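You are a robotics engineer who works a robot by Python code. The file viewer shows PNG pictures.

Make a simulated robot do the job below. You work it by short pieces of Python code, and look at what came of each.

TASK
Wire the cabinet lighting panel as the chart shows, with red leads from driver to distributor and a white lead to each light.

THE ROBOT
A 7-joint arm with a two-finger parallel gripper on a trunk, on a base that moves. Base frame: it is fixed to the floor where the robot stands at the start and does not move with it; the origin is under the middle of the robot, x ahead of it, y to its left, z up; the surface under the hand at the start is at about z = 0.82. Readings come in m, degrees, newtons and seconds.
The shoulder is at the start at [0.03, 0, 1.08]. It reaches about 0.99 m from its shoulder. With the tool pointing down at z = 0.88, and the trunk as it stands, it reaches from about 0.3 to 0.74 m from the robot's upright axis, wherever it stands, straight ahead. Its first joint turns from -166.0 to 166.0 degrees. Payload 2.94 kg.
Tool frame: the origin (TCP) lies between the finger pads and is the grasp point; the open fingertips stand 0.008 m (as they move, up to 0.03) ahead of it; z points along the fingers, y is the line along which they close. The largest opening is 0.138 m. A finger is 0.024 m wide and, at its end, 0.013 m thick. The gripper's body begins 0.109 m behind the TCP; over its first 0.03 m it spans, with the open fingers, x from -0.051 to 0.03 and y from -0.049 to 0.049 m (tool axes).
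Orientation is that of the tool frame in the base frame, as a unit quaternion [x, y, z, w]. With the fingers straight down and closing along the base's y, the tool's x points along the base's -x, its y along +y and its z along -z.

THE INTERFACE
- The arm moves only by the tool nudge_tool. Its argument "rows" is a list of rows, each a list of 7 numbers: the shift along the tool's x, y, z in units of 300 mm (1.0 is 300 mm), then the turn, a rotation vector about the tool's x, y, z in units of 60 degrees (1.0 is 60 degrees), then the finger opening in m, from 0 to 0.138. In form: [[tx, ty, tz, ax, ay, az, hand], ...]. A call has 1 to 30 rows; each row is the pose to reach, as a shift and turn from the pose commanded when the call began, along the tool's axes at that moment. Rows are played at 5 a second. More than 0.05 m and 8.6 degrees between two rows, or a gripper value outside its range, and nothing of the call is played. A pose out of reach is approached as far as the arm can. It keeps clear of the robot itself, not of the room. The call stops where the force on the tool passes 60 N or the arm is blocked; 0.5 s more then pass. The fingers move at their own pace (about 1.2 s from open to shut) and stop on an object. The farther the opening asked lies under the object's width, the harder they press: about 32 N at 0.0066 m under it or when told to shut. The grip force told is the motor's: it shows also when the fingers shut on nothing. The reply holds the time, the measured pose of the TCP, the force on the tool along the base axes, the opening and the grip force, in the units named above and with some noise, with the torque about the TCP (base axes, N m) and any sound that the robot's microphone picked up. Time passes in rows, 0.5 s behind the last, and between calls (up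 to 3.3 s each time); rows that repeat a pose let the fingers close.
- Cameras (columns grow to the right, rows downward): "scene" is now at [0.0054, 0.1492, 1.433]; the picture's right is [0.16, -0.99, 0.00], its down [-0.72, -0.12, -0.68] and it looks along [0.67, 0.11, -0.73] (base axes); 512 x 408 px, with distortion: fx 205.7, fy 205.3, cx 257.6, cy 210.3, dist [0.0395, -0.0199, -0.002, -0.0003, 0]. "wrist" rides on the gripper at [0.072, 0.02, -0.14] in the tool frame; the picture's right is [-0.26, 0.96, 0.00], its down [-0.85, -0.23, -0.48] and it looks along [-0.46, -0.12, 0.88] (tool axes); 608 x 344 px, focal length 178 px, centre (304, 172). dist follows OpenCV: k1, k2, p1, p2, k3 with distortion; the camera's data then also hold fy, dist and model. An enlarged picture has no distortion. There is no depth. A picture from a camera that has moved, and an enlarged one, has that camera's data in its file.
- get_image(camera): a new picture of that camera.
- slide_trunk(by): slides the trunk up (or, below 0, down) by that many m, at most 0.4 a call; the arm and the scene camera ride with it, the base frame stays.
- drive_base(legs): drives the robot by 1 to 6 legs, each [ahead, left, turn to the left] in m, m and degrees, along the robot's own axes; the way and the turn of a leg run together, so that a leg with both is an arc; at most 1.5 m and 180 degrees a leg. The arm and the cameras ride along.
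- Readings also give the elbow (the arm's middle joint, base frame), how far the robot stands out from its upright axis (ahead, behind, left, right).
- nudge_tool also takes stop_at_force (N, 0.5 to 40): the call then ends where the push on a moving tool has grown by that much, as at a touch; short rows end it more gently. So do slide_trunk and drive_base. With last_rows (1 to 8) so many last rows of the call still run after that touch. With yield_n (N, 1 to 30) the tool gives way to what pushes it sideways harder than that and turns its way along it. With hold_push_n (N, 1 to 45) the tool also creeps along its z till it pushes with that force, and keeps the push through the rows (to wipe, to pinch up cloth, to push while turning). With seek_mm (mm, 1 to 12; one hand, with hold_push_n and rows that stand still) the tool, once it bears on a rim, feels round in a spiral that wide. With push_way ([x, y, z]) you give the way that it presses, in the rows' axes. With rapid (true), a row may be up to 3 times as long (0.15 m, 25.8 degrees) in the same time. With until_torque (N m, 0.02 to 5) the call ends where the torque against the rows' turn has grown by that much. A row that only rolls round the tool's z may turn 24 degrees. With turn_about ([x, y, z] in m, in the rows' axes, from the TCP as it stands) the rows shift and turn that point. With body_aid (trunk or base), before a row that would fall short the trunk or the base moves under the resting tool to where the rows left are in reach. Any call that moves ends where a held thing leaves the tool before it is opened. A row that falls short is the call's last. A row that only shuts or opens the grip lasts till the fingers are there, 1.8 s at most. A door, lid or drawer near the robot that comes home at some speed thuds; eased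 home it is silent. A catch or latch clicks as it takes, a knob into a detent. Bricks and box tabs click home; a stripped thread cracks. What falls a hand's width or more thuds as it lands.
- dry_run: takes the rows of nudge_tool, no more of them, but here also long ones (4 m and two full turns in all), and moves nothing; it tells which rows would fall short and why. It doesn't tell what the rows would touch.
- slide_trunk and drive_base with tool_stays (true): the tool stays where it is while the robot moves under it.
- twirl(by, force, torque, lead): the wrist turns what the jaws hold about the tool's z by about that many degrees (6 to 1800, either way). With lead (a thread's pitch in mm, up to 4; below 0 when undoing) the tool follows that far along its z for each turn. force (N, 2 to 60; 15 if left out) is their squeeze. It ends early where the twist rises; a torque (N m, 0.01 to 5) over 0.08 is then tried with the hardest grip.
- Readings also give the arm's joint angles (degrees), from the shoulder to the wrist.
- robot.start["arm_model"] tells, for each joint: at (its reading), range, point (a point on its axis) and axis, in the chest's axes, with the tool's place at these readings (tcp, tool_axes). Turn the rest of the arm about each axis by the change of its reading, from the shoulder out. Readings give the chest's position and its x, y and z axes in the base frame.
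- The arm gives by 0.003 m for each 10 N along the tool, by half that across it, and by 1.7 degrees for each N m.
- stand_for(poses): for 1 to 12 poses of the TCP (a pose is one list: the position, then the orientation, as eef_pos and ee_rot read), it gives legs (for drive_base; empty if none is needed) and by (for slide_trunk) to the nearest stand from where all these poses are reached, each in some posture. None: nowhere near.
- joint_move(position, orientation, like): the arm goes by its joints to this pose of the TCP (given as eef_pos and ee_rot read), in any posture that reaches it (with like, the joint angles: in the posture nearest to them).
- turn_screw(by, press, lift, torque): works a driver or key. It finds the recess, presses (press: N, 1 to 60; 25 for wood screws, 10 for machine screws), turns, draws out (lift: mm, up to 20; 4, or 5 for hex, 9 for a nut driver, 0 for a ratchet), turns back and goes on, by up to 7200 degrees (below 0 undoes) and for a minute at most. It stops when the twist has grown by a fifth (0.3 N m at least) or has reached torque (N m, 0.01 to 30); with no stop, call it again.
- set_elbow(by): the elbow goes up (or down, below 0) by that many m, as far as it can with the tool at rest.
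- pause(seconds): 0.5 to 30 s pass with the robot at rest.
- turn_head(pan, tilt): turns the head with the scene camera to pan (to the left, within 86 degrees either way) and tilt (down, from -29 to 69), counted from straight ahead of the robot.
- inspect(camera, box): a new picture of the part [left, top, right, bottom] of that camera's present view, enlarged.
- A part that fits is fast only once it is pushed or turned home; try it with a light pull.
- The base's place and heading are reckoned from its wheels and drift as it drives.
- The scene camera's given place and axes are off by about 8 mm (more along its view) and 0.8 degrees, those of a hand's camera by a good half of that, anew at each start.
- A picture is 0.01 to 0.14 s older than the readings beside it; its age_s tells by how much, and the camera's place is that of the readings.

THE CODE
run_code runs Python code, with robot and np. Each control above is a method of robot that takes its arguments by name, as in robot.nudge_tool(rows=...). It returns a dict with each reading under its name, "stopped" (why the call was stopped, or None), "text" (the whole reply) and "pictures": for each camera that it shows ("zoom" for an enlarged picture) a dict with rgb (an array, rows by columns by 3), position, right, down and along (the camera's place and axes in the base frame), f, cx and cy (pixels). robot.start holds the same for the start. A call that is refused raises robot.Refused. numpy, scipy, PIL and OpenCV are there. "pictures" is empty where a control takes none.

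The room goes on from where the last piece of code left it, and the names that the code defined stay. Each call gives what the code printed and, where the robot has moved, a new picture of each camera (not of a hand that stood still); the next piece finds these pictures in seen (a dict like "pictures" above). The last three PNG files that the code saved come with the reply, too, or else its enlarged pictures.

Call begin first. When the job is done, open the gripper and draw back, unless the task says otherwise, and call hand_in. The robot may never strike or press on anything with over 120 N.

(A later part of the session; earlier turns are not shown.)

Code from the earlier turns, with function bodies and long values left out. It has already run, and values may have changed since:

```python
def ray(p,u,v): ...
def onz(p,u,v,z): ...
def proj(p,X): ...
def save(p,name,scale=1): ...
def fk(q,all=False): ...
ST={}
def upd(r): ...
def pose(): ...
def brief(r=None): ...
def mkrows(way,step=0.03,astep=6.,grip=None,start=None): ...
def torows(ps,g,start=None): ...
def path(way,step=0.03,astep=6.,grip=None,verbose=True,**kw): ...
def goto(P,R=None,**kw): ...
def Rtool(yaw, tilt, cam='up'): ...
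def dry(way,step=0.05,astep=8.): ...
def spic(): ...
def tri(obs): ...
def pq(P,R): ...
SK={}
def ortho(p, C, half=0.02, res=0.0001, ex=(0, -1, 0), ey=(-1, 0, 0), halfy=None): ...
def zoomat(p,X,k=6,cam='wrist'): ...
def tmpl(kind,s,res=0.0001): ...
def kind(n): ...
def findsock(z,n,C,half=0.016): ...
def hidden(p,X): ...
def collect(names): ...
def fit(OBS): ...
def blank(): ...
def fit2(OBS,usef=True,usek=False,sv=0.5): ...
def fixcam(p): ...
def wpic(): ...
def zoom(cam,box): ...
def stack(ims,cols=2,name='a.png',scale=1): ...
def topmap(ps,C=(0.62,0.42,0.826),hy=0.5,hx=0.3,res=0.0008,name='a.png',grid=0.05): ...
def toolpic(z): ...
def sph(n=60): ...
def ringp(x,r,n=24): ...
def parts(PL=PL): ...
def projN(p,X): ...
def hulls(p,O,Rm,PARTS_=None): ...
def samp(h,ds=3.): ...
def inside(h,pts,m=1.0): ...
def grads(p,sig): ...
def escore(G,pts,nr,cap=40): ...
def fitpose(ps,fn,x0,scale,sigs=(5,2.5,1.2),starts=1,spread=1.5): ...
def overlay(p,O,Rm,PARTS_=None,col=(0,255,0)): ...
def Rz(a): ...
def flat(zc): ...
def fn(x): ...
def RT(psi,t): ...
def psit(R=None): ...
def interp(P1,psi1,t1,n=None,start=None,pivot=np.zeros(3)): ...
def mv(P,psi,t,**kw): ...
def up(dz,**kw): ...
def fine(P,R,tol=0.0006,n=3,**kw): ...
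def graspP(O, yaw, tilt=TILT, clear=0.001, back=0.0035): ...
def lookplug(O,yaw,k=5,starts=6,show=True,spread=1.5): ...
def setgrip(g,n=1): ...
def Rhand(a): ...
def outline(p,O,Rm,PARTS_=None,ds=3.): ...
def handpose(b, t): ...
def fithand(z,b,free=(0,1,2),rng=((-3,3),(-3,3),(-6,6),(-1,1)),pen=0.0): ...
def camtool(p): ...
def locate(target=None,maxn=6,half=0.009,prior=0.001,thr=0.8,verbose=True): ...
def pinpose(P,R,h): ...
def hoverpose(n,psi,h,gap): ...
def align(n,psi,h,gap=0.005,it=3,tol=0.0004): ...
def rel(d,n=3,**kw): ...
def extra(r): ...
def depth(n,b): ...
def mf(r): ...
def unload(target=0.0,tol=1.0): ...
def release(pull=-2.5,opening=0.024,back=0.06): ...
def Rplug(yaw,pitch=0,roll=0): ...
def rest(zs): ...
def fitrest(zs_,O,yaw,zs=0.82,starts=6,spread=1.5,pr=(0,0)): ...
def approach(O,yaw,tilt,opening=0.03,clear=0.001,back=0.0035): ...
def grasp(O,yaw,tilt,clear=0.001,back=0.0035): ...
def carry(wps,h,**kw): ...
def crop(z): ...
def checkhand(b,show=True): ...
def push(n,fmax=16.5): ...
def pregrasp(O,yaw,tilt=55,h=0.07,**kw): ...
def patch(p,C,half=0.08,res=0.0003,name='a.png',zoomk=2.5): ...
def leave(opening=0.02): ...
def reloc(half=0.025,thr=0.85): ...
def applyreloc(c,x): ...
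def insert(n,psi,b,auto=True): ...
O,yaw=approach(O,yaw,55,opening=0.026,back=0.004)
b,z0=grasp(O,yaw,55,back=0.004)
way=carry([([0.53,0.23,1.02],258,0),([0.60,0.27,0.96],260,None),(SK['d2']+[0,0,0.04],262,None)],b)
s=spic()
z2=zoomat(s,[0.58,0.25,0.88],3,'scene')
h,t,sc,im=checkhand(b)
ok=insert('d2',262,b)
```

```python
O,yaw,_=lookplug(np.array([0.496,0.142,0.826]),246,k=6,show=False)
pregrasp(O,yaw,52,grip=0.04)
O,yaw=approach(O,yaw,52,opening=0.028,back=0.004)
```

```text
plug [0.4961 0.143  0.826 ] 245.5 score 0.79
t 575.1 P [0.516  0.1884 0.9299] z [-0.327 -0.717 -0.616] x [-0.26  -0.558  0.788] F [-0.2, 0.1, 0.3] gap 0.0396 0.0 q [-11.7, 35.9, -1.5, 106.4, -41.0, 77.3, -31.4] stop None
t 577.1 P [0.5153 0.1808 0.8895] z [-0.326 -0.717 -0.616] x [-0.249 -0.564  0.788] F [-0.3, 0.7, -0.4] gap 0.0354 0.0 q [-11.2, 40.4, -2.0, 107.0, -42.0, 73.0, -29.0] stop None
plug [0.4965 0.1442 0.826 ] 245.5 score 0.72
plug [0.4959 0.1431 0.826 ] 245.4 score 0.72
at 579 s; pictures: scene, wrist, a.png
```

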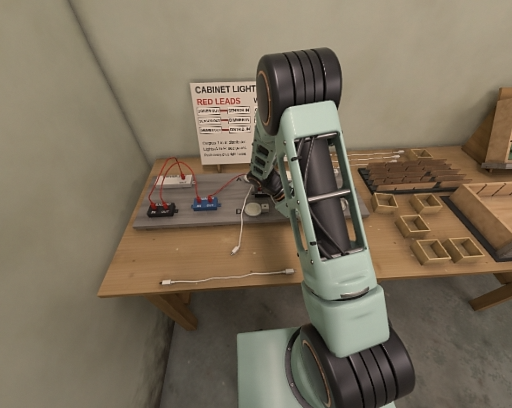

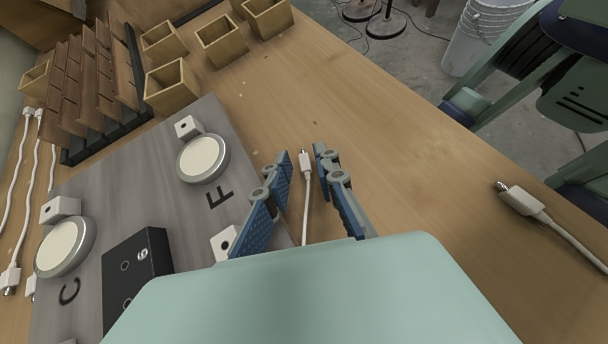

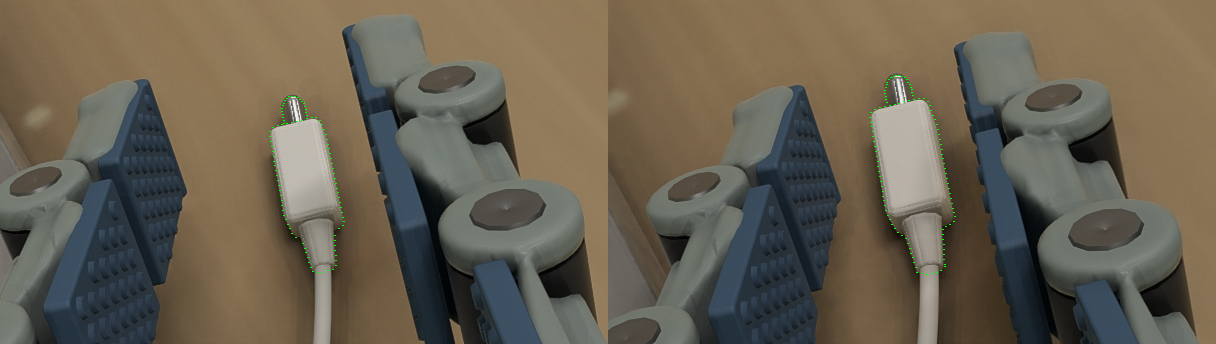

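```python
b,z0=grasp(O,yaw,52,back=0.004)
if abs(ST['finger_gap']-0.012)<0.001:
    up(0.06,step=0.01)
    way=carry([([0.55,0.13,0.95],245,10),([0.64,0.10,0.97],245,None),([0.73,0.10,0.97],245,None)],b)
    r=path(way,step=0.012); print(ST['elbow'])
    s=spic(); z2=zoomat(s,[0.68,0.22,0.92],4,'scene')
    way=carry([([0.775,0.15,0.95],245,None),(SK['B']+[0,0,0.04],245,None)],b)
    r=path(way,step=0.008); print(ST['elbow'])
    s=spic(); z3=zoomat(s,[0.68,0.22,0.92],4,'scene'); stack([z2,z3],name='b.png')
```

```text
plug [0.4972 0.1436 0.826 ] 245.5 score 0.7
G err mm [-1.5  0.5  1.2]
t 582.9 P [0.5097 0.175  0.8486] z [-0.331 -0.715 -0.616] x [-0.254 -0.561  0.788] F [0.2, -0.1, 0.5] gap 0.012 31.7 q [-11.0, 45.3, -2.6, 107.2, -43.0, 68.9, -25.8] stop None
b [ 0.0026 -0.0009  0.0407 37.8033] free pitch [-0.23 -0.05  1.64  0.  ] 0.82
t 584.7 P [0.5079 0.1746 0.9098] z [-0.332 -0.714 -0.616] x [-0.256 -0.56   0.788] F [0.4, -0.4, 0.0] gap 0.012 32.1 q [-10.8, 37.3, -2.4, 108.3, -41.9, 73.9, -30.4] stop None
t 591.8 P [0.7188 0.081  1.0031] z [ 0.263  0.556 -0.788] x [-0.337 -0.713 -0.615] F [-0.3, 0.5, -0.3] gap 0.012 31.8 q [41.2, 48.8, 11.8, 59.9, 29.3, 79.5, -105.5] stop None
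[0.3559, 0.1118, 1.2929]
t 595.4 P [0.7682 0.1675 0.945 ] z [ 0.255  0.559 -0.789] x [-0.33  -0.716 -0.615] F [0.3, -0.8, -0.5] gap 0.012 32.4 q [33.4, 52.0, 13.6, 64.2, 29.7, 68.1, -102.7] stop None
[0.3901, 0.1371, 1.2777]
at 596 s; pictures: scene, wrist, a.png, b.png
```

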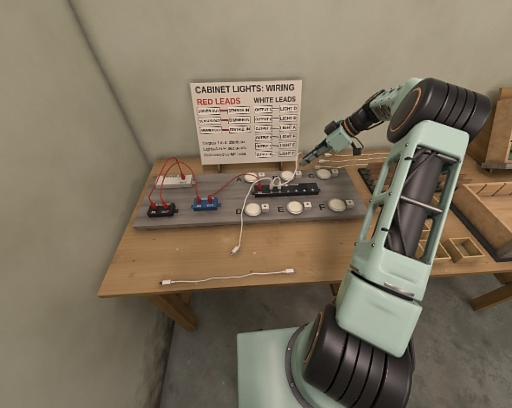

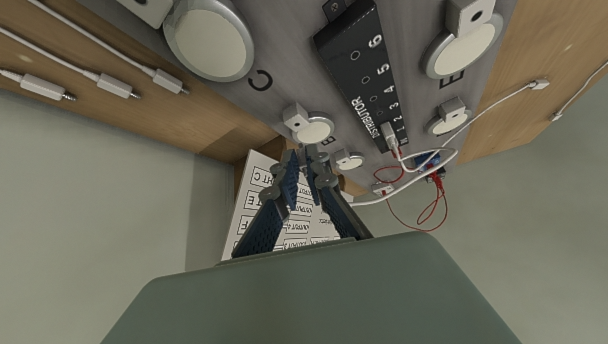

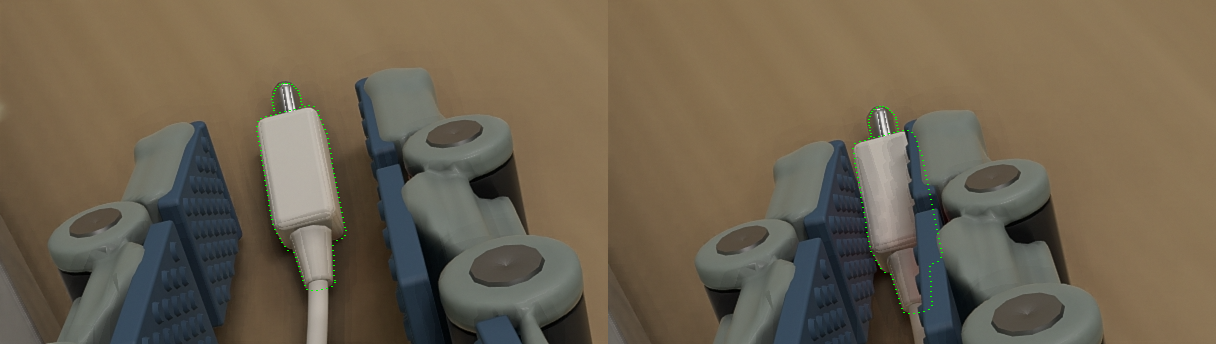

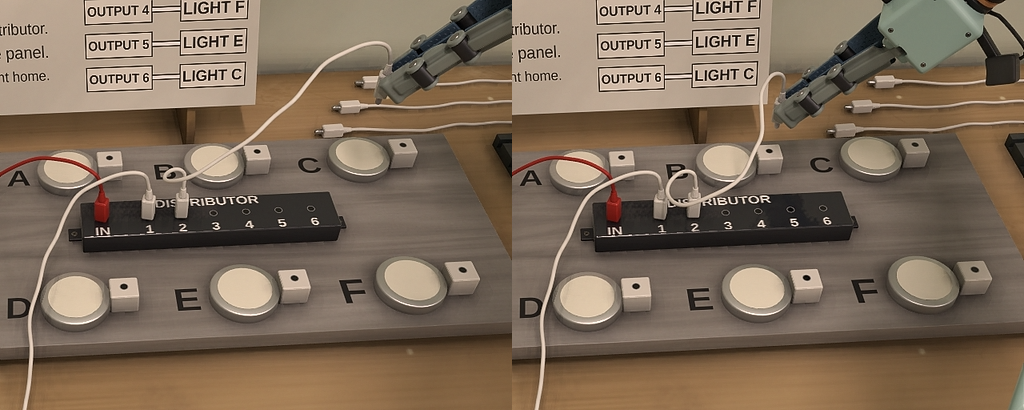

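```python
ims=[]
for psi in (215,185):
    r=path(carry([(SK['B']+[0,0,0.05],psi,None)],b),step=0.008,astep=4)
    s=spic(); ims.append(zoomat(s,[0.68,0.22,0.92],4,'scene'))
stack(ims,name='b.png')
```

```text
t 598.4 P [0.7577 0.1763 0.9575] z [ 0.502  0.348 -0.792] x [-0.649 -0.454 -0.611] F [-0.1, 0.1, -0.4] gap 0.012 32.3 q [30.4, 35.4, 9.6, 91.8, 42.5, 40.4, -89.0] stop None
t 601.0 P [0.7559 0.1886 0.9557] z [ 0.611  0.05  -0.79 ] x [-0.787 -0.072 -0.613] F [0.6, -0.8, 0.2] gap 0.012 32.3 q [16.4, 27.1, 1.8, 106.0, 47.3, 15.7, -63.1] stop None
at 601 s; pictures: scene, wrist, b.png
```

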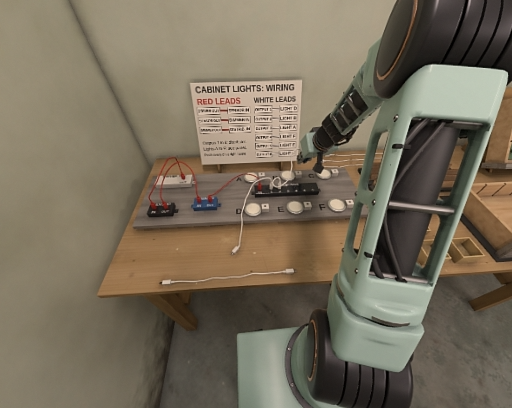

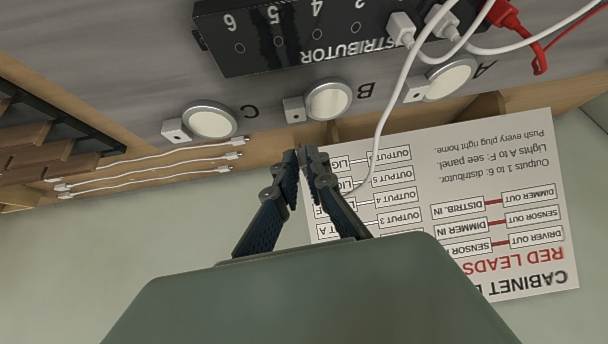

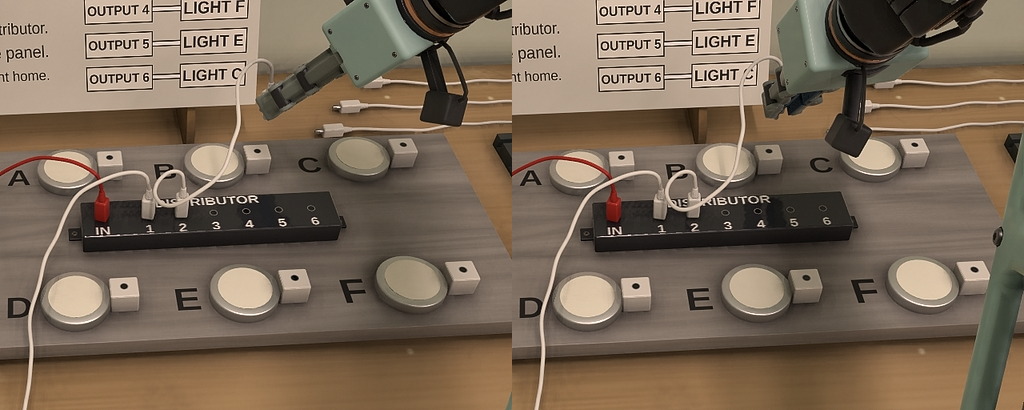

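```python
ims=[]
r=path(carry([([0.77,0.19,1.04],230,-20),([0.76,0.20,1.12],245,0)],b),step=0.01,stop_at_force=3)
s=spic(); ims.append(zoomat(s,[0.70,0.22,1.0],3,'scene'))
stack(ims,1,name='b.png')
```

```text
!! stopped: None err 0.0174 5.3
t 609.2 P [0.7592 0.1966 1.1445] z [ 0.033  0.069 -0.997] x [-0.467 -0.881 -0.076] F [0.0, -0.5, -0.1] gap 0.012 32.1 q [9.3, 56.0, -11.4, 12.4, 14.6, 110.6, -72.7] stop None
at 609 s; pictures: scene, wrist, b.png
```

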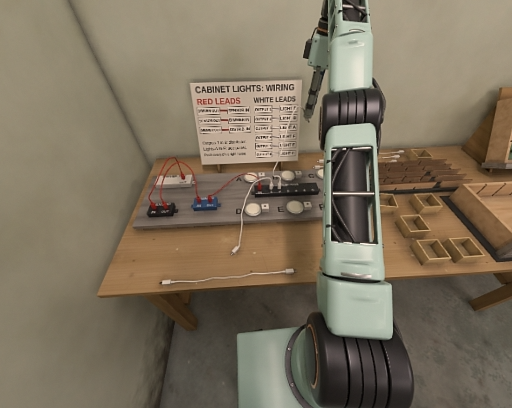

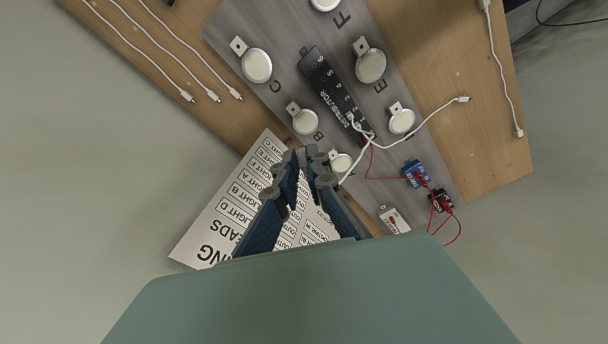

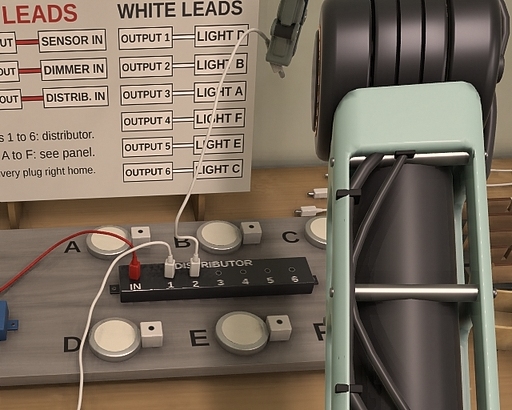

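```python
ims=[]
r=path(carry([([0.79,0.17,1.04],243,-25),([0.80,0.16,0.98],243,None)],b),step=0.01)
s=spic(); ims.append(zoomat(s,[0.70,0.22,0.95],3.5,'scene'))
r=path(carry([([0.80,0.165,0.93],243,None),(SK['B']+[0,0,0.035],243,None)],b),step=0.008)
s=spic(); ims.append(zoomat(s,[0.70,0.22,0.95],3.5,'scene'))
stack(ims,2,name='b.png')
```

```text
t 613.6 P [0.7902 0.1397 1.0135] z [ 0.279  0.541 -0.793] x [-0.361 -0.706 -0.609] F [0.8, 0.1, 0.6] gap 0.012 32.4 q [31.2, 53.3, 9.1, 49.1, 31.0, 79.1, -95.5] stop None
t 616.9 P [0.7653 0.1692 0.9401] z [ 0.279  0.542 -0.793] x [-0.359 -0.707 -0.609] F [0.8, 0.2, 0.3] gap 0.012 31.9 q [32.1, 50.1, 10.9, 67.8, 32.5, 65.4, -103.1] stop None
at 617 s; pictures: scene, wrist, b.png
```

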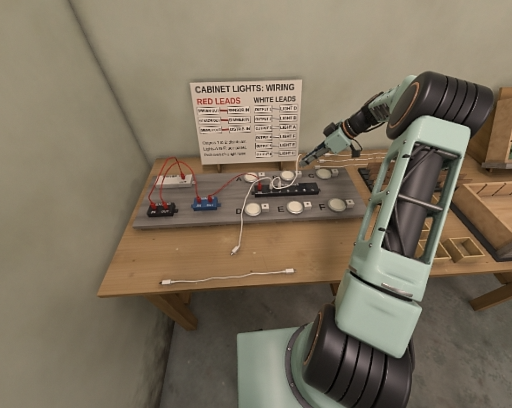

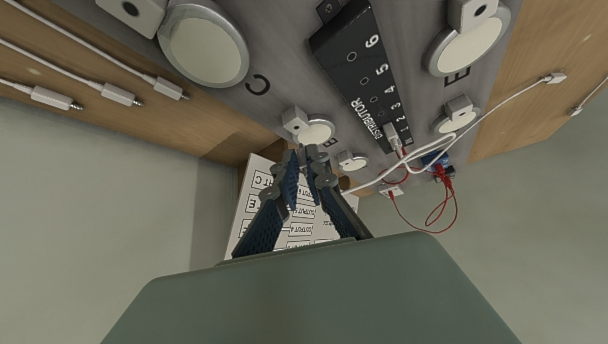

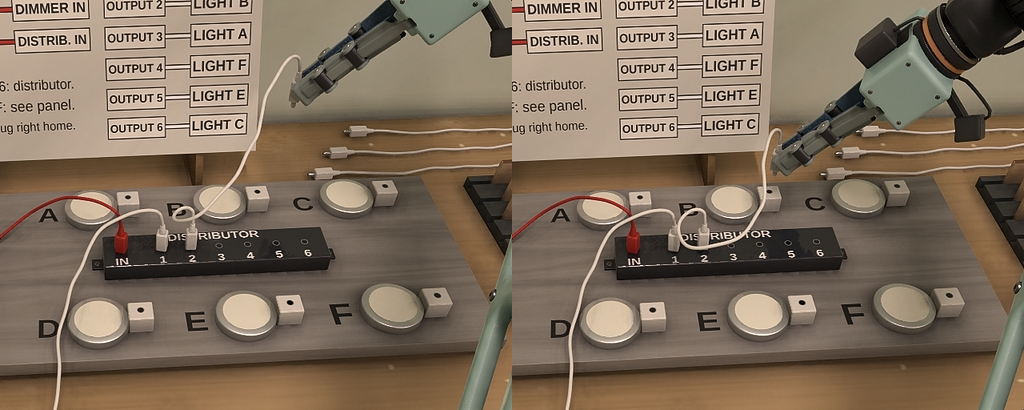

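```python
zs=ims[1]; p=wpic(); zw=zoom('wrist',[320,100,480,210]); save(zw,'a.png',1.5)
def curve3(pA,ptsA,pB,ptsB):
    ptsB=np.array(ptsB,float); t=np.linspace(0,len(ptsB)-1,200); B=np.c_[np.interp(t,np.arange(len(ptsB)),ptsB[:,0]),np.interp(t,np.arange(len(ptsB)),ptsB[:,1])]
    for a in ptsA:
        rs=[tri([(pA,*a),(pB,*q)]) for q in B]; e=np.array([r_[1][0] for r_ in rs])
        k=[i for i in range(len(e)) if e[i]<0.004 and (i==0 or e[i]<e[i-1]) and (i==len(e)-1 or e[i]<=e[i+1])]
        print(a,[(rs[i][0].round(3).tolist(),round(t[i],1)) for i in k])
print('check d3,d6,F,C',[ (proj(zs,SK[n])).round(0) for n in('d3','d6','F','C')])
zs2=dict(zs); off=proj(zs,SK['d3'])-np.array([731-512,245]); zs2['cx']-=off[0]; zs2['cy']-=off[1]
curve3(zs2,[(u-512,v) for u,v in[(695,210),(679,230),(700,248),(725,245),(750,225),(765,190),(768,145)]],p,[(403,158),(411,170),(428,163),(452,134),(440,140),(415,162),(385,178),(345,193)])
```

```text
check d3,d6,F,C [array([221., 265.]), array([305., 262.]), array([437., 316.]), array([385., 208.])]
(183, 210) [([0.693, 0.297, 0.926], np.float64(0.2)), ([0.677, 0.3, 0.939], np.float64(1.7)), ([0.685, 0.299, 0.932], np.float64(5.1))]
(167, 230) [([0.662, 0.319, 0.927], np.float64(2.2)), ([0.67, 0.317, 0.92], np.float64(4.6))]
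(188, 248) [([0.641, 0.299, 0.919], np.float64(2.8)), ([0.644, 0.299, 0.916], np.float64(3.6))]
(213, 245) [([0.639, 0.275, 0.924], np.float64(3.0))]
(238, 225) [([0.649, 0.248, 0.939], np.float64(2.8)), ([0.651, 0.248, 0.937], np.float64(3.7))]
(253, 190) [([0.689, 0.226, 0.951], np.float64(0.1)), ([0.677, 0.23, 0.96], np.float64(1.7)), ([0.682, 0.228, 0.956], np.float64(5.0))]
(256, 145) [([0.745, 0.212, 0.966], np.float64(6.9))]
at 617 s; pictures: a.png
```

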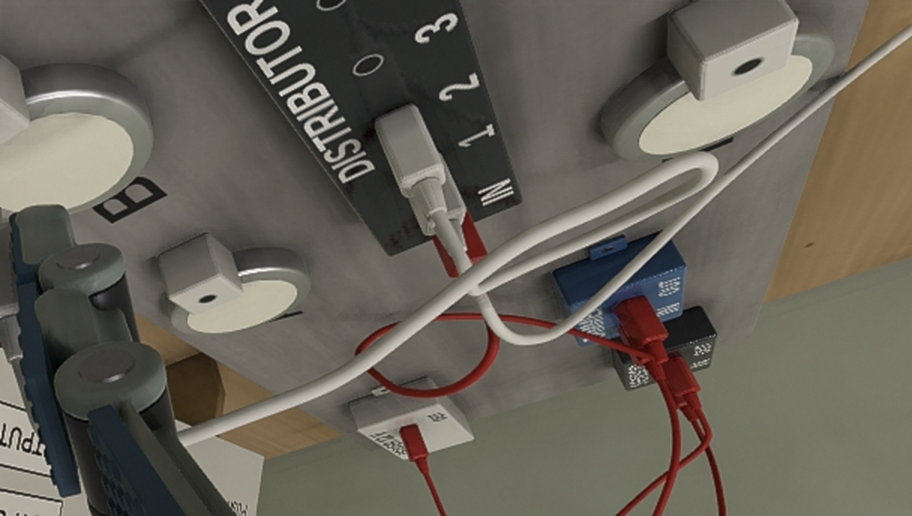

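```python
ok=insert('B',243,b)
if ok:
    leave(0.024)
    mv([0.62,0.05,1.05],243,-10,grip=0.06)
    s=spic(); z2=zoomat(s,[0.66,0.27,0.9],4,'scene'); save(z2,'b.png',1.3)
```

```text
hand [ 0.0029 -0.001   0.0406 38.8054] dy,dpitch [-0.06  1.  ] sc 0.72
seen [('B', 0.93), ('d5', 0.94), ('d4', 0.94), ('d6', 0.94), ('d3', 0.95), ('C', 0.99)] shift mm [-1.36 -0.34  0.08] res [0.09, 0.11, 0.05, 0.18, 0.12, 0.1]
tip error mm [1.09 1.76 0.47] axis [ 0.003 -0.007 -1.   ]
seen [('B', 0.94), ('d5', 0.94), ('d4', 0.94), ('d6', 0.93), ('d3', 0.94), ('C', 0.99)] shift mm [-1.81 -1.12  0.54] res [0.1, 0.09, 0.06, 0.14, 0.05, 0.09]
tip error mm [-0.22 -0.35 -0.5 ] axis [ 0.003 -0.005 -1.   ]
4.0:0.1/0.3 6.0:0.3/0.9 7.6:1.4/0.7 8.9:3.6/0.3 10.4:4.6/0.8 11.8:6.8/1.9 11.3:9.8/2.7 14.2:8.2/2.5* 16.9:9.4/2.7 17.0:12.7/3.2 17.1:15.9/3.5 17.2:19.0/3.7 ['snap'] None
OK
unloaded [1.52 0.06 0.55] pull [ 0.23  0.14 -1.99] rise mm 0.1 None
t 642.3 P [0.7503 0.1361 0.9528] z [ 0.287  0.555 -0.781] x [-0.347 -0.7   -0.625] F [0.9, -0.6, 0.4] gap 0.0241 0.0 q [35.2, 49.8, 10.1, 66.8, 33.4, 69.0, -106.1] stop None
t 643.8 P [0.7398 0.1138 1.0138] z [ 0.283  0.552 -0.784] x [-0.35  -0.702 -0.62 ] F [0.1, 0.3, -0.5] gap 0.0401 0.1 q [37.1, 46.8, 9.9, 62.0, 32.3, 76.6, -103.1] stop None
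t 645.4 P [0.6213 0.0502 1.0487] z [ 0.083  0.161 -0.983] x [-0.443 -0.878 -0.181] F [-0.4, 0.5, 0.5] gap 0.0599 0.1 q [31.6, 29.0, -0.1, 76.9, 10.7, 75.3, -98.3] stop None
at 645 s; pictures: scene, wrist, a.png, b.png
```

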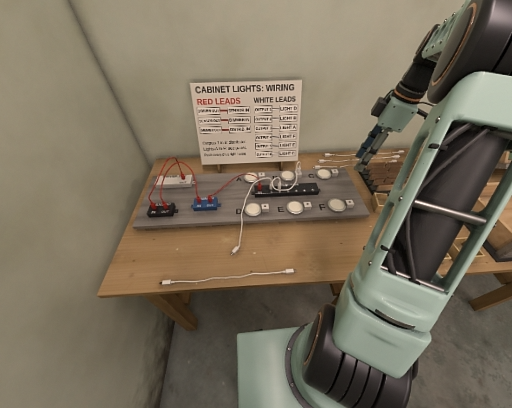

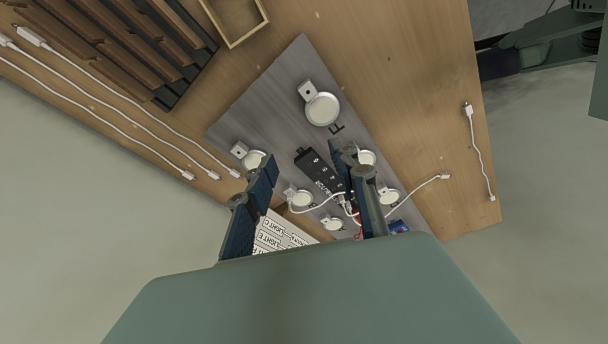

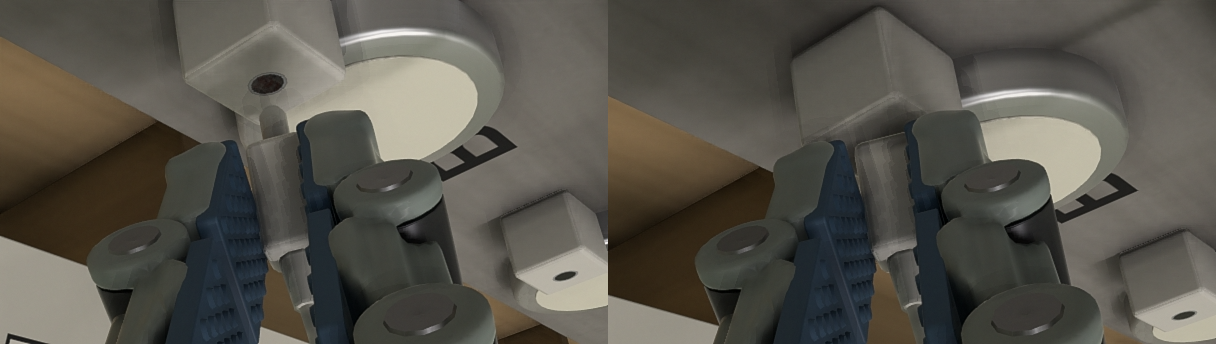

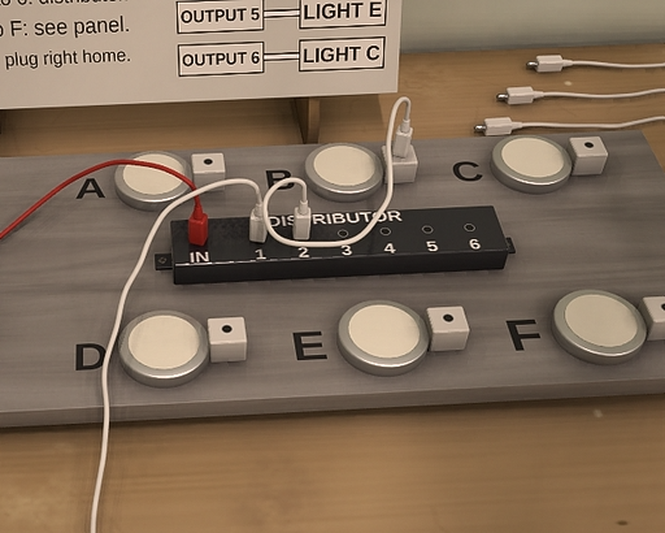

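```python
O=np.array([0.369,0.292,0.826]); yaw=268
mv([0.46,0.22,1.03],255,15,grip=0.06)
G=graspP(O,yaw,55); dry(interp(G+[0,0,0.07],yaw,55)+[(G,RT(yaw,55))])
pregrasp(O,yaw,grip=0.045); print(ST['elbow'])
O,yaw,_=lookplug(O,yaw,k=6,spread=3,starts=8)
O,yaw=approach(O,yaw,55,back=0.004); print(ST['elbow'])
```

```text
t 647.6 P [0.4584 0.2204 1.0283] z [-0.064 -0.256 -0.965] x [-0.256 -0.93   0.264] F [0.1, -0.3, 0.3] gap 0.0599 0.0 q [9.0, -1.4, 7.8, 122.2, -16.5, 63.5, -68.5] stop None
every row is in reach
t 649.6 P [0.3703 0.3425 0.9321] z [-0.028 -0.819 -0.573] x [-0.014 -0.573  0.819] F [-0.4, 0.4, -0.5] gap 0.0445 0.0 q [-24.5, 28.0, 26.1, 129.8, -40.2, 81.4, -7.8] stop None
[0.3049, 0.3946, 1.3824]
plug [0.3718 0.2926 0.826 ] 269.4 score 0.73
t 651.8 P [0.3719 0.3352 0.8862] z [-0.014 -0.816 -0.577] x [-0.002 -0.577  0.816] F [-0.4, 0.2, -0.3] gap 0.036 0.1 q [-25.6, 34.4, 24.0, 131.2, -44.8, 75.9, -2.9] stop None
plug [0.3725 0.2926 0.826 ] 269.5 score 0.73
plug [0.3725 0.2939 0.826 ] 269.5 score 0.72
[0.3533, 0.4171, 1.3445]
at 653 s; pictures: scene, wrist, a.png
```

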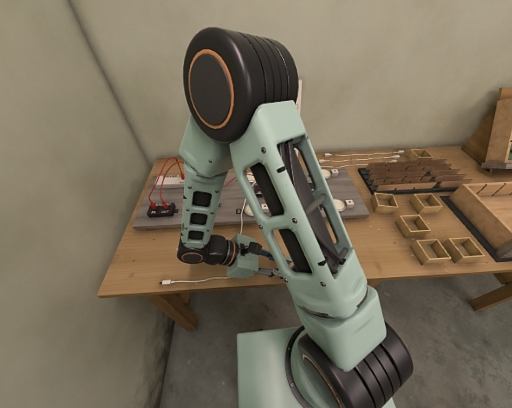

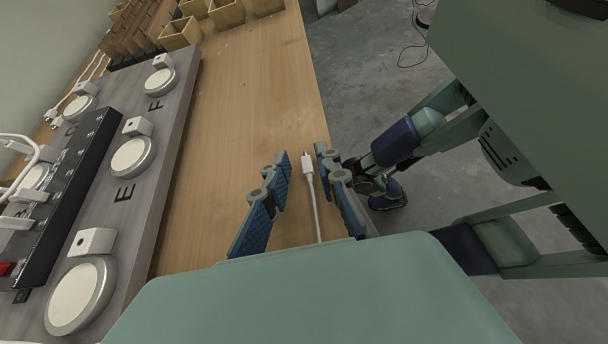

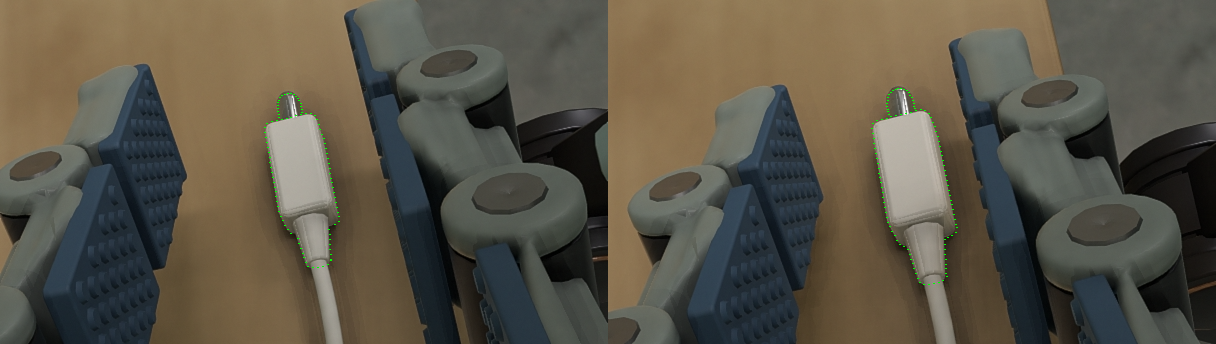

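```python
b,z0=grasp(O,yaw,55,back=0.004)
if abs(ST['finger_gap']-0.012)<0.001:
    up(0.05,step=0.01)
    way=carry([([0.42,0.18,0.93],270,35),([0.48,0.04,0.95],265,5)],b)
    r=path(way,step=0.012); print(ST['elbow'])
    s=spic(); z2=zoomat(s,[0.52,0.25,0.86],2.5,'scene')
    way=carry([([0.58,0.08,0.95],262,None),([0.675,0.125,0.93],262,None),([0.685,0.13,0.892],262,None)],b)
    r=path(way,step=0.012); print(ST['elbow'])
    s=spic(); z3=zoomat(s,[0.58,0.25,0.86],3,'scene'); stack([z2,z3],name='b.png')
```

```text
plug [0.372  0.2917 0.826 ] 269.5 score 0.75
G err mm [-1.5  1.9 -1. ]
t 657.7 P [0.3708 0.3278 0.8461] z [-0.001 -0.822 -0.569] x [-0.003 -0.569  0.822] F [-0.7, -1.1, -0.3] gap 0.0122 31.6 q [-27.3, 41.1, 21.4, 131.1, -48.9, 72.1, 2.4] stop None
b [ 0.0016 -0.0008  0.0397 34.7368] free pitch [-0.41  0.1   2.25  0.  ] 0.88
t 659.3 P [0.3714 0.3282 0.8985] z [-0.001 -0.822 -0.569] x [-0.003 -0.569  0.822] F [0.2, -0.2, -0.1] gap 0.0122 31.8 q [-25.7, 32.2, 23.7, 132.6, -44.7, 76.3, -3.7] stop None
t 668.2 P [0.4787 0.0437 0.9881] z [-0.009 -0.084 -0.996] x [-0.084 -0.993  0.085] F [0.1, -0.2, -0.6] gap 0.0122 32.1 q [29.0, 12.2, -4.8, 111.6, -4.1, 54.0, -116.9] stop None
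[0.2249, 0.2449, 1.4277]
t 675.8 P [0.6801 0.1077 0.9249] z [ 0.076  0.569 -0.819] x [-0.114 -0.811 -0.574] F [0.8, -0.9, -0.2] gap 0.0122 32.4 q [35.8, 51.9, 5.6, 65.4, 27.5, 80.1, -123.2] stop None
[0.3795, 0.1194, 1.2774]
at 676 s; pictures: scene, wrist, a.png, b.png
```

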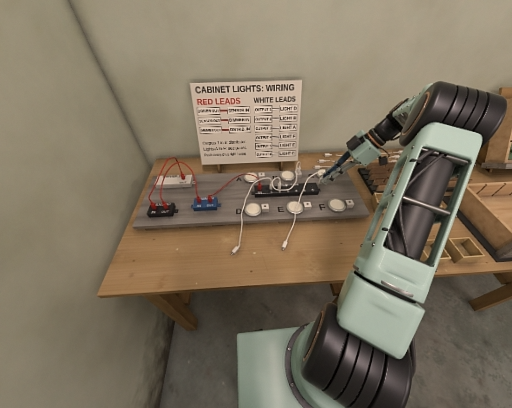

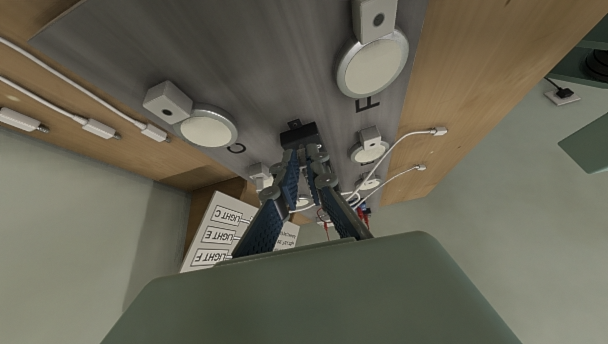

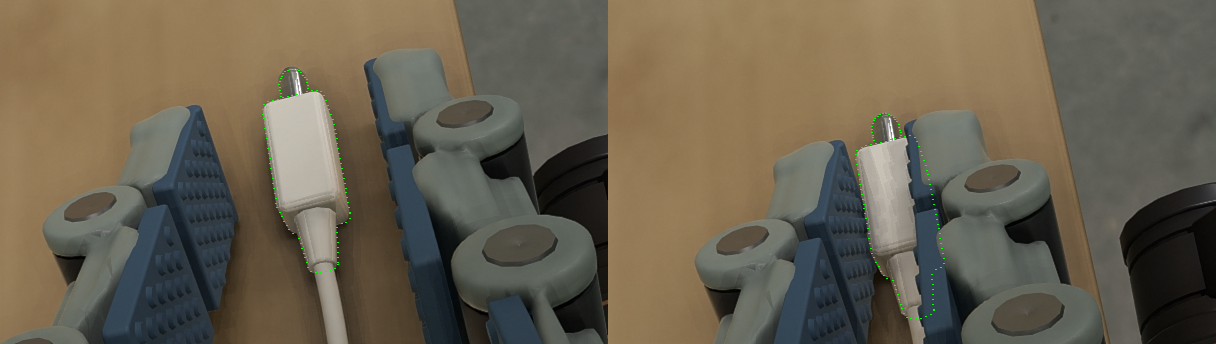

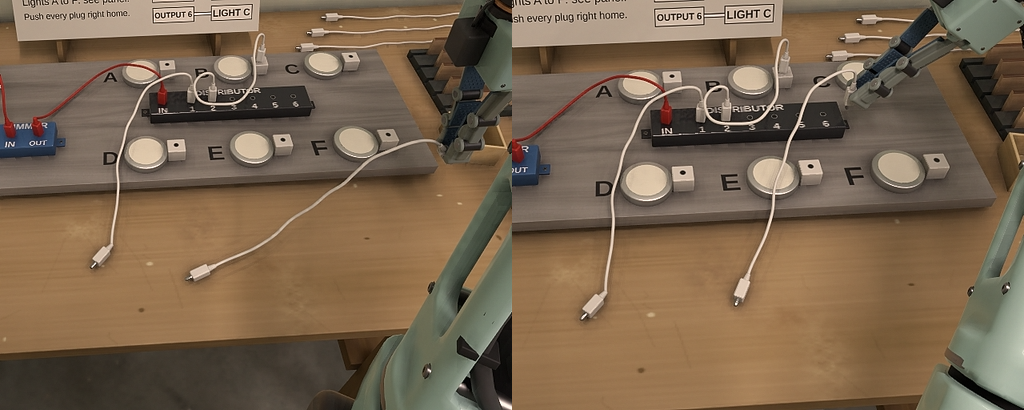

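```python
h,t,sc,im=checkhand(b)
ims=[]
for y in (0.20,SK['d3'][1]):
    r=path(carry([([SK['d3'][0],y,0.892],262,None)],b),step=0.005,stop_at_force=3)
    s=spic(); ims.append(zoomat(s,[0.68,0.25,0.9],6,'scene'))
    if r['stopped']: break
stack(ims,name='b.png'); z=zoom('wrist',[230,100,400,196]); save(z,'a.png')
```

```text
hand [ 0.0017 -0.0007  0.0396 35.374 ] dy,dpitch [0.02 0.64] sc 0.63
t 679.3 P [0.6883 0.1796 0.9254] z [ 0.075  0.562 -0.824] x [-0.114 -0.816 -0.567] F [0.3, 0.3, 1.1] gap 0.0122 32.1 q [29.8, 46.6, 5.5, 75.2, 30.0, 72.8, -120.9] stop None
t 682.2 P [0.6875 0.2312 0.9257] z [ 0.079  0.567 -0.82 ] x [-0.114 -0.812 -0.572] F [0.3, 0.1, 0.8] gap 0.0122 32.0 q [26.9, 43.3, 7.3, 81.6, 31.3, 67.9, -118.9] stop None
at 682 s; pictures: scene, wrist, b.png, a.png
```

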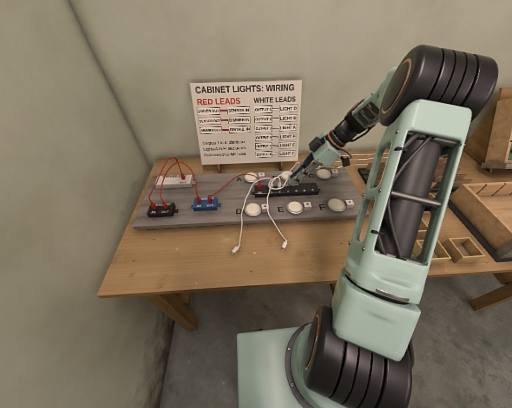

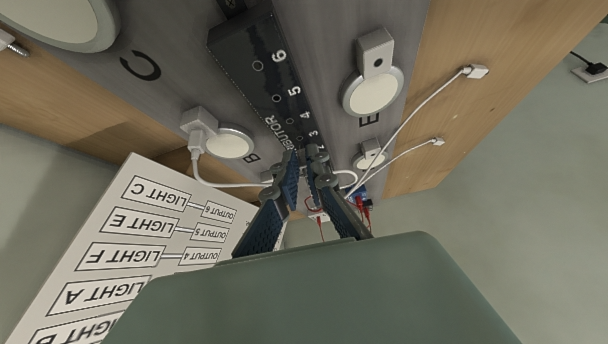

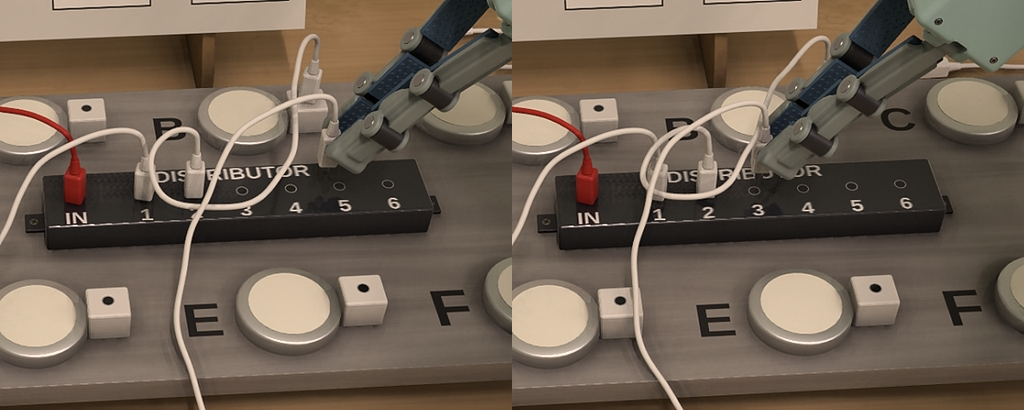

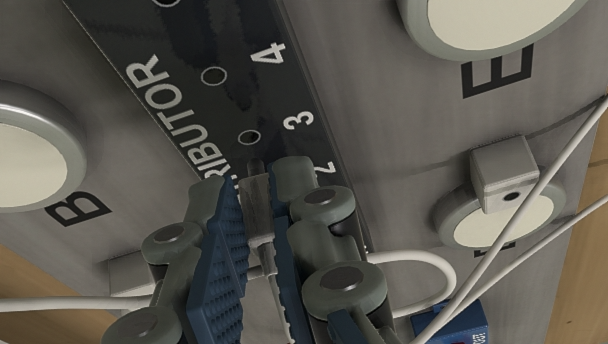

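```python
ok=insert('d3',262,b)
if ok:
    leave(0.022)
    s=spic(); z2=zoomat(s,[0.62,0.27,0.88],3.5,'scene'); save(z2,'b.png',1.3)
```

```text
hand [ 0.001  -0.0008  0.04   32.6673] dy,dpitch [-0.06 -2.07] sc 0.62
seen [('d4', 0.89), ('d5', 0.93), ('d6', 0.9), ('E', 0.99), ('D', 0.93)] shift mm [-2.53 -0.61 -0.01] res [0.03, 0.07, 0.03, 0.14, 0.18]
tip error mm [2.71 1.93 0.59] axis [-0.002 -0.    -1.   ]
seen [('d3', 0.89), ('d4', 0.91), ('d5', 0.94), ('d6', 0.88), ('E', 0.99), ('D', 0.93)] shift mm [-2.16 -0.7   0.26] res [0.07, 0.04, 0.03, 0.08, 0.19, 0.28]
tip error mm [ 0.05 -0.32 -0.21] axis [-0.001 -0.001 -1.   ]
4.1:0.2/0.2 5.9:0.3/0.4 7.1:2.4/0.0 8.6:3.8/0.2 10.0:5.6/1.2 10.3:9.1/1.4 11.1:10.5/1.8 13.9:7.8/2.1* 15.6:10.6/2.8 15.7:14.4/1.8 15.8:17.6/2.0 ['snap'] None
OK
unloaded [0.55 0.03 0.45] pull [-2.31  0.37 -2.08] rise mm 0.1 None
t 706.3 P [0.6845 0.1999 0.9556] z [ 0.073  0.558 -0.826] x [-0.112 -0.819 -0.563] F [-0.3, -0.3, 0.6] gap 0.0219 0.0 q [29.3, 42.5, 7.0, 77.7, 29.3, 73.0, -118.3] stop None
t 707.6 P [0.6798 0.1775 1.0172] z [ 0.075  0.557 -0.827] x [-0.113 -0.819 -0.562] F [0.1, 0.0, 1.0] gap 0.0401 0.1 q [31.0, 39.7, 6.9, 71.6, 28.2, 81.7, -115.3] stop None
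at 708 s; pictures: scene, wrist, a.png, b.png
```

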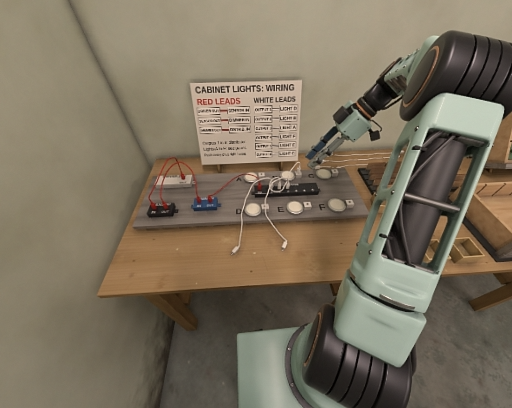

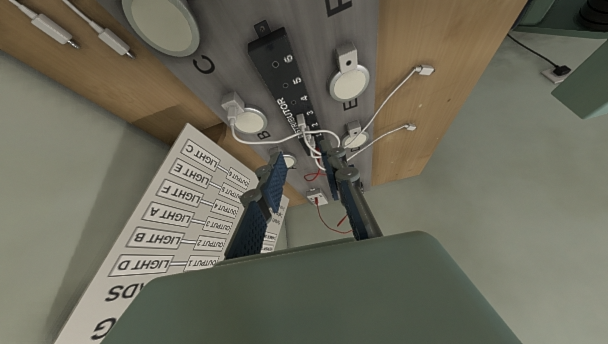

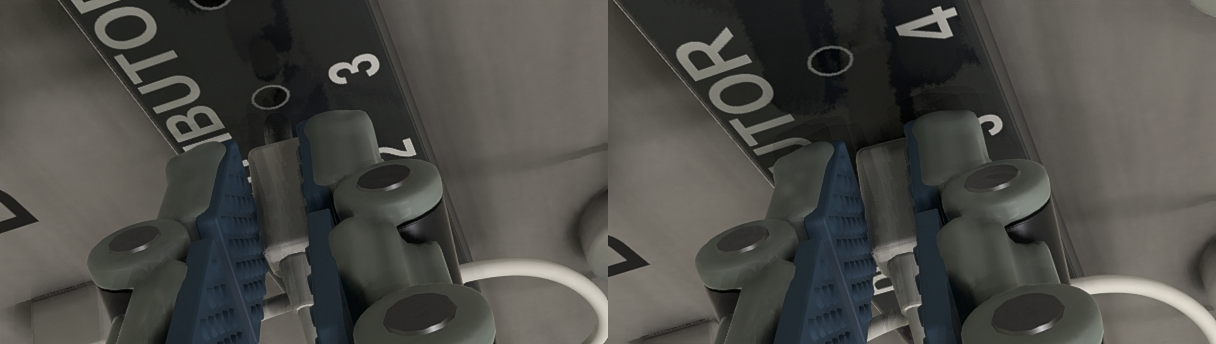

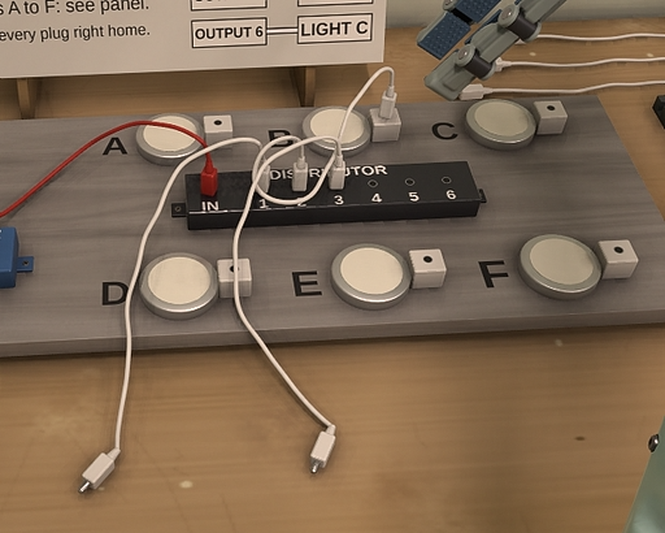

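```python
mv([0.56,0.18,1.04],200,0,grip=0.09); mv([0.49,0.27,0.99],170,5)
p=wpic(); patch(p,[0.49,0.29,0.826],0.06)
```

```text
t 710.6 P [0.5622 0.1807 1.0398] z [ 0.003 -0.008 -1.   ] x [-0.94  -0.341 -0.001] F [-0.2, 0.2, -1.0] gap 0.0901 0.1 q [8.0, 12.5, -7.8, 102.0, 1.4, 65.4, -36.6] stop None
t 712.4 P [0.4877 0.2698 0.9909] z [-0.089  0.02  -0.996] x [-0.982  0.167  0.091] F [-0.1, -0.6, 0.5] gap 0.0901 0.1 q [-1.2, 6.6, -6.2, 118.5, 1.5, 60.2, 3.4] stop None
at 712 s; pictures: scene, wrist, a.png
```

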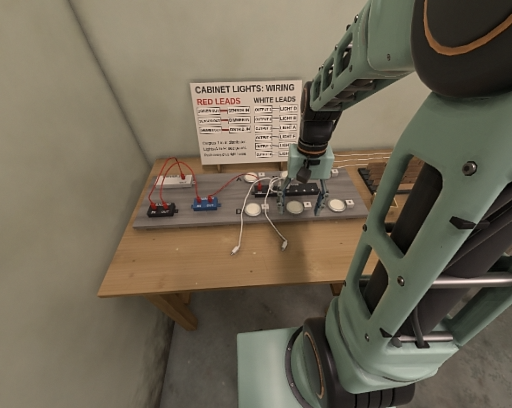

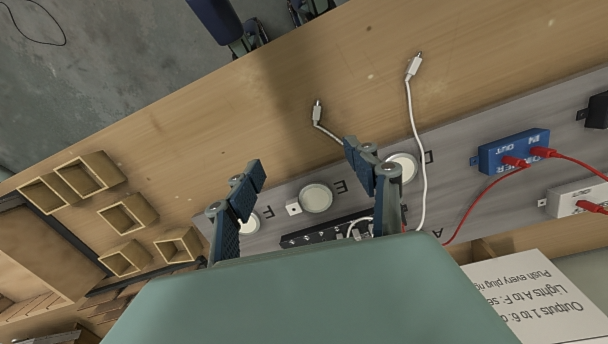

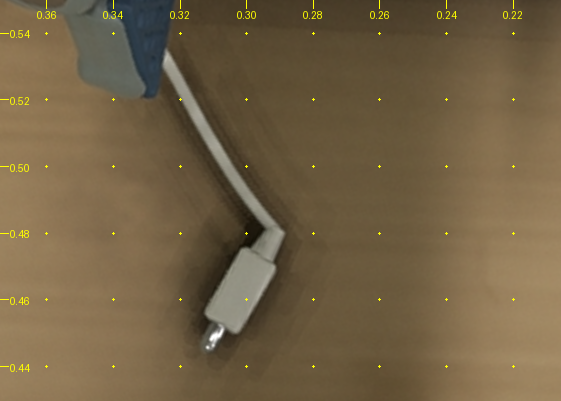

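```python
O,yaw,_=lookplug(np.array([0.452,0.307,0.826]),152,k=6,show=False)
G=graspP(O,yaw,50); dry(interp(G+[0,0,0.07],yaw,50)+[(G,RT(yaw,50))])
pregrasp(O,yaw,50,grip=0.04)
O,yaw=approach(O,yaw,50,opening=0.024,back=0.004)
```

```text
plug [0.4529 0.3084 0.826 ] 148.9 score 0.82
every row is in reach
t 714.8 P [0.4952 0.2824 0.932 ] z [-0.658  0.397 -0.64 ] x [-0.546  0.335  0.768] F [0.1, -0.2, -0.5] gap 0.0396 0.2 q [6.4, 44.3, -8.9, 88.4, 17.9, 97.5, 9.5] stop None
t 716.9 P [0.4882 0.2875 0.89  ] z [-0.658  0.395 -0.642] x [-0.55   0.33   0.767] F [-0.5, -0.3, -1.3] gap 0.0356 0.0 q [6.2, 47.4, -8.3, 90.7, 18.1, 91.8, 8.0] stop None
plug [0.4537 0.3091 0.826 ] 149.4 score 0.73
plug [0.4532 0.3084 0.826 ] 149.4 score 0.75
at 718 s; pictures: scene, wrist, a.png
```

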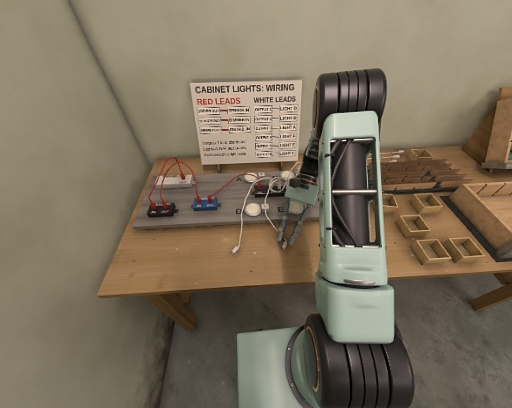

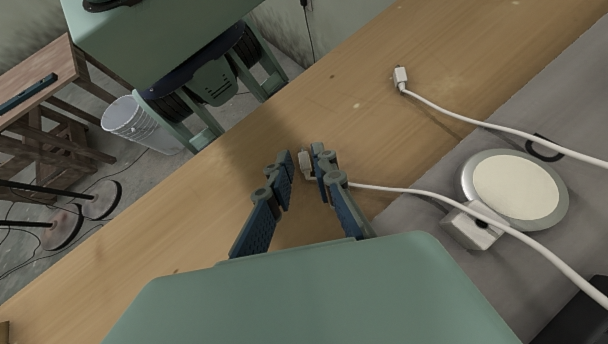

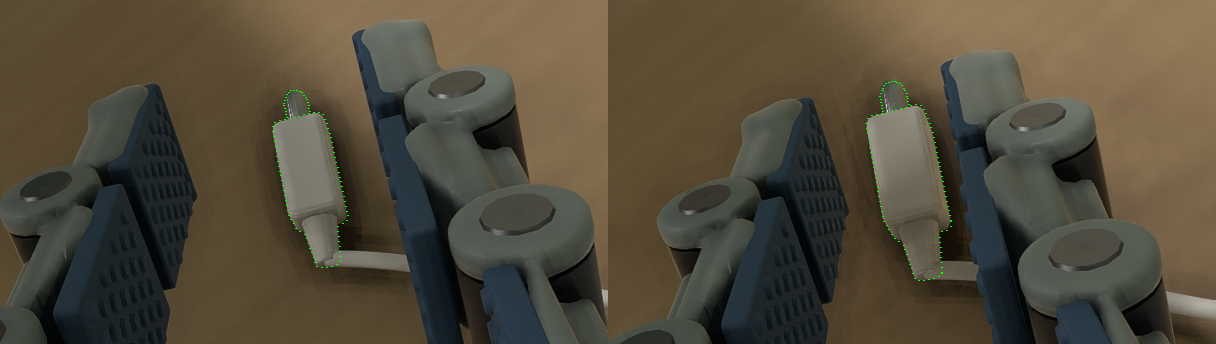

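```python
b,z0=grasp(O,yaw,50,back=0.004)
if abs(ST['finger_gap']-0.012)<0.001:
    up(0.06,step=0.01)
    way=carry([([0.52,0.32,1.0],145,10),([0.62,0.33,1.09],135,-30),([0.74,0.35,1.10],125,None),([0.785,0.365,1.04],120,None)],b); dry(way)
    r=path(way,step=0.012); print(ST['elbow'])
    s=spic(); z2=zoomat(s,[0.70,0.32,0.98],3.5,'scene'); save(z2,'b.png')
```

```text
plug [0.4525 0.3099 0.826 ] 149.2 score 0.75
G err mm [ 0.3 -2.4 -0.4]
t 722.7 P [0.4815 0.2904 0.8481] z [-0.66   0.39  -0.643] x [-0.552  0.329  0.766] F [-0.1, 1.1, 0.1] gap 0.0122 31.3 q [6.3, 51.4, -7.8, 91.6, 18.6, 87.3, 6.9] stop None
b [ 0.005  -0.0009  0.0416 39.9804] free pitch [-0.23  0.01  2.35  0.  ] 0.84
t 724.3 P [0.482  0.291  0.9097] z [-0.66   0.39  -0.643] x [-0.552  0.329  0.766] F [0.2, 0.2, 0.0] gap 0.0122 31.8 q [6.1, 44.6, -8.1, 92.3, 17.8, 92.9, 8.6] stop None
every row is in reach
t 736.5 P [0.7741 0.3838 1.0752] z [ 0.319 -0.564 -0.762] x [-0.387  0.656 -0.648] F [0.4, 0.0, 0.2] gap 0.0122 32.2 q [-27.2, 39.8, -6.5, 64.7, -37.5, 73.5, 92.1] stop None
[0.3631, 0.4113, 1.339]
at 736 s; pictures: scene, wrist, a.png, b.png
```

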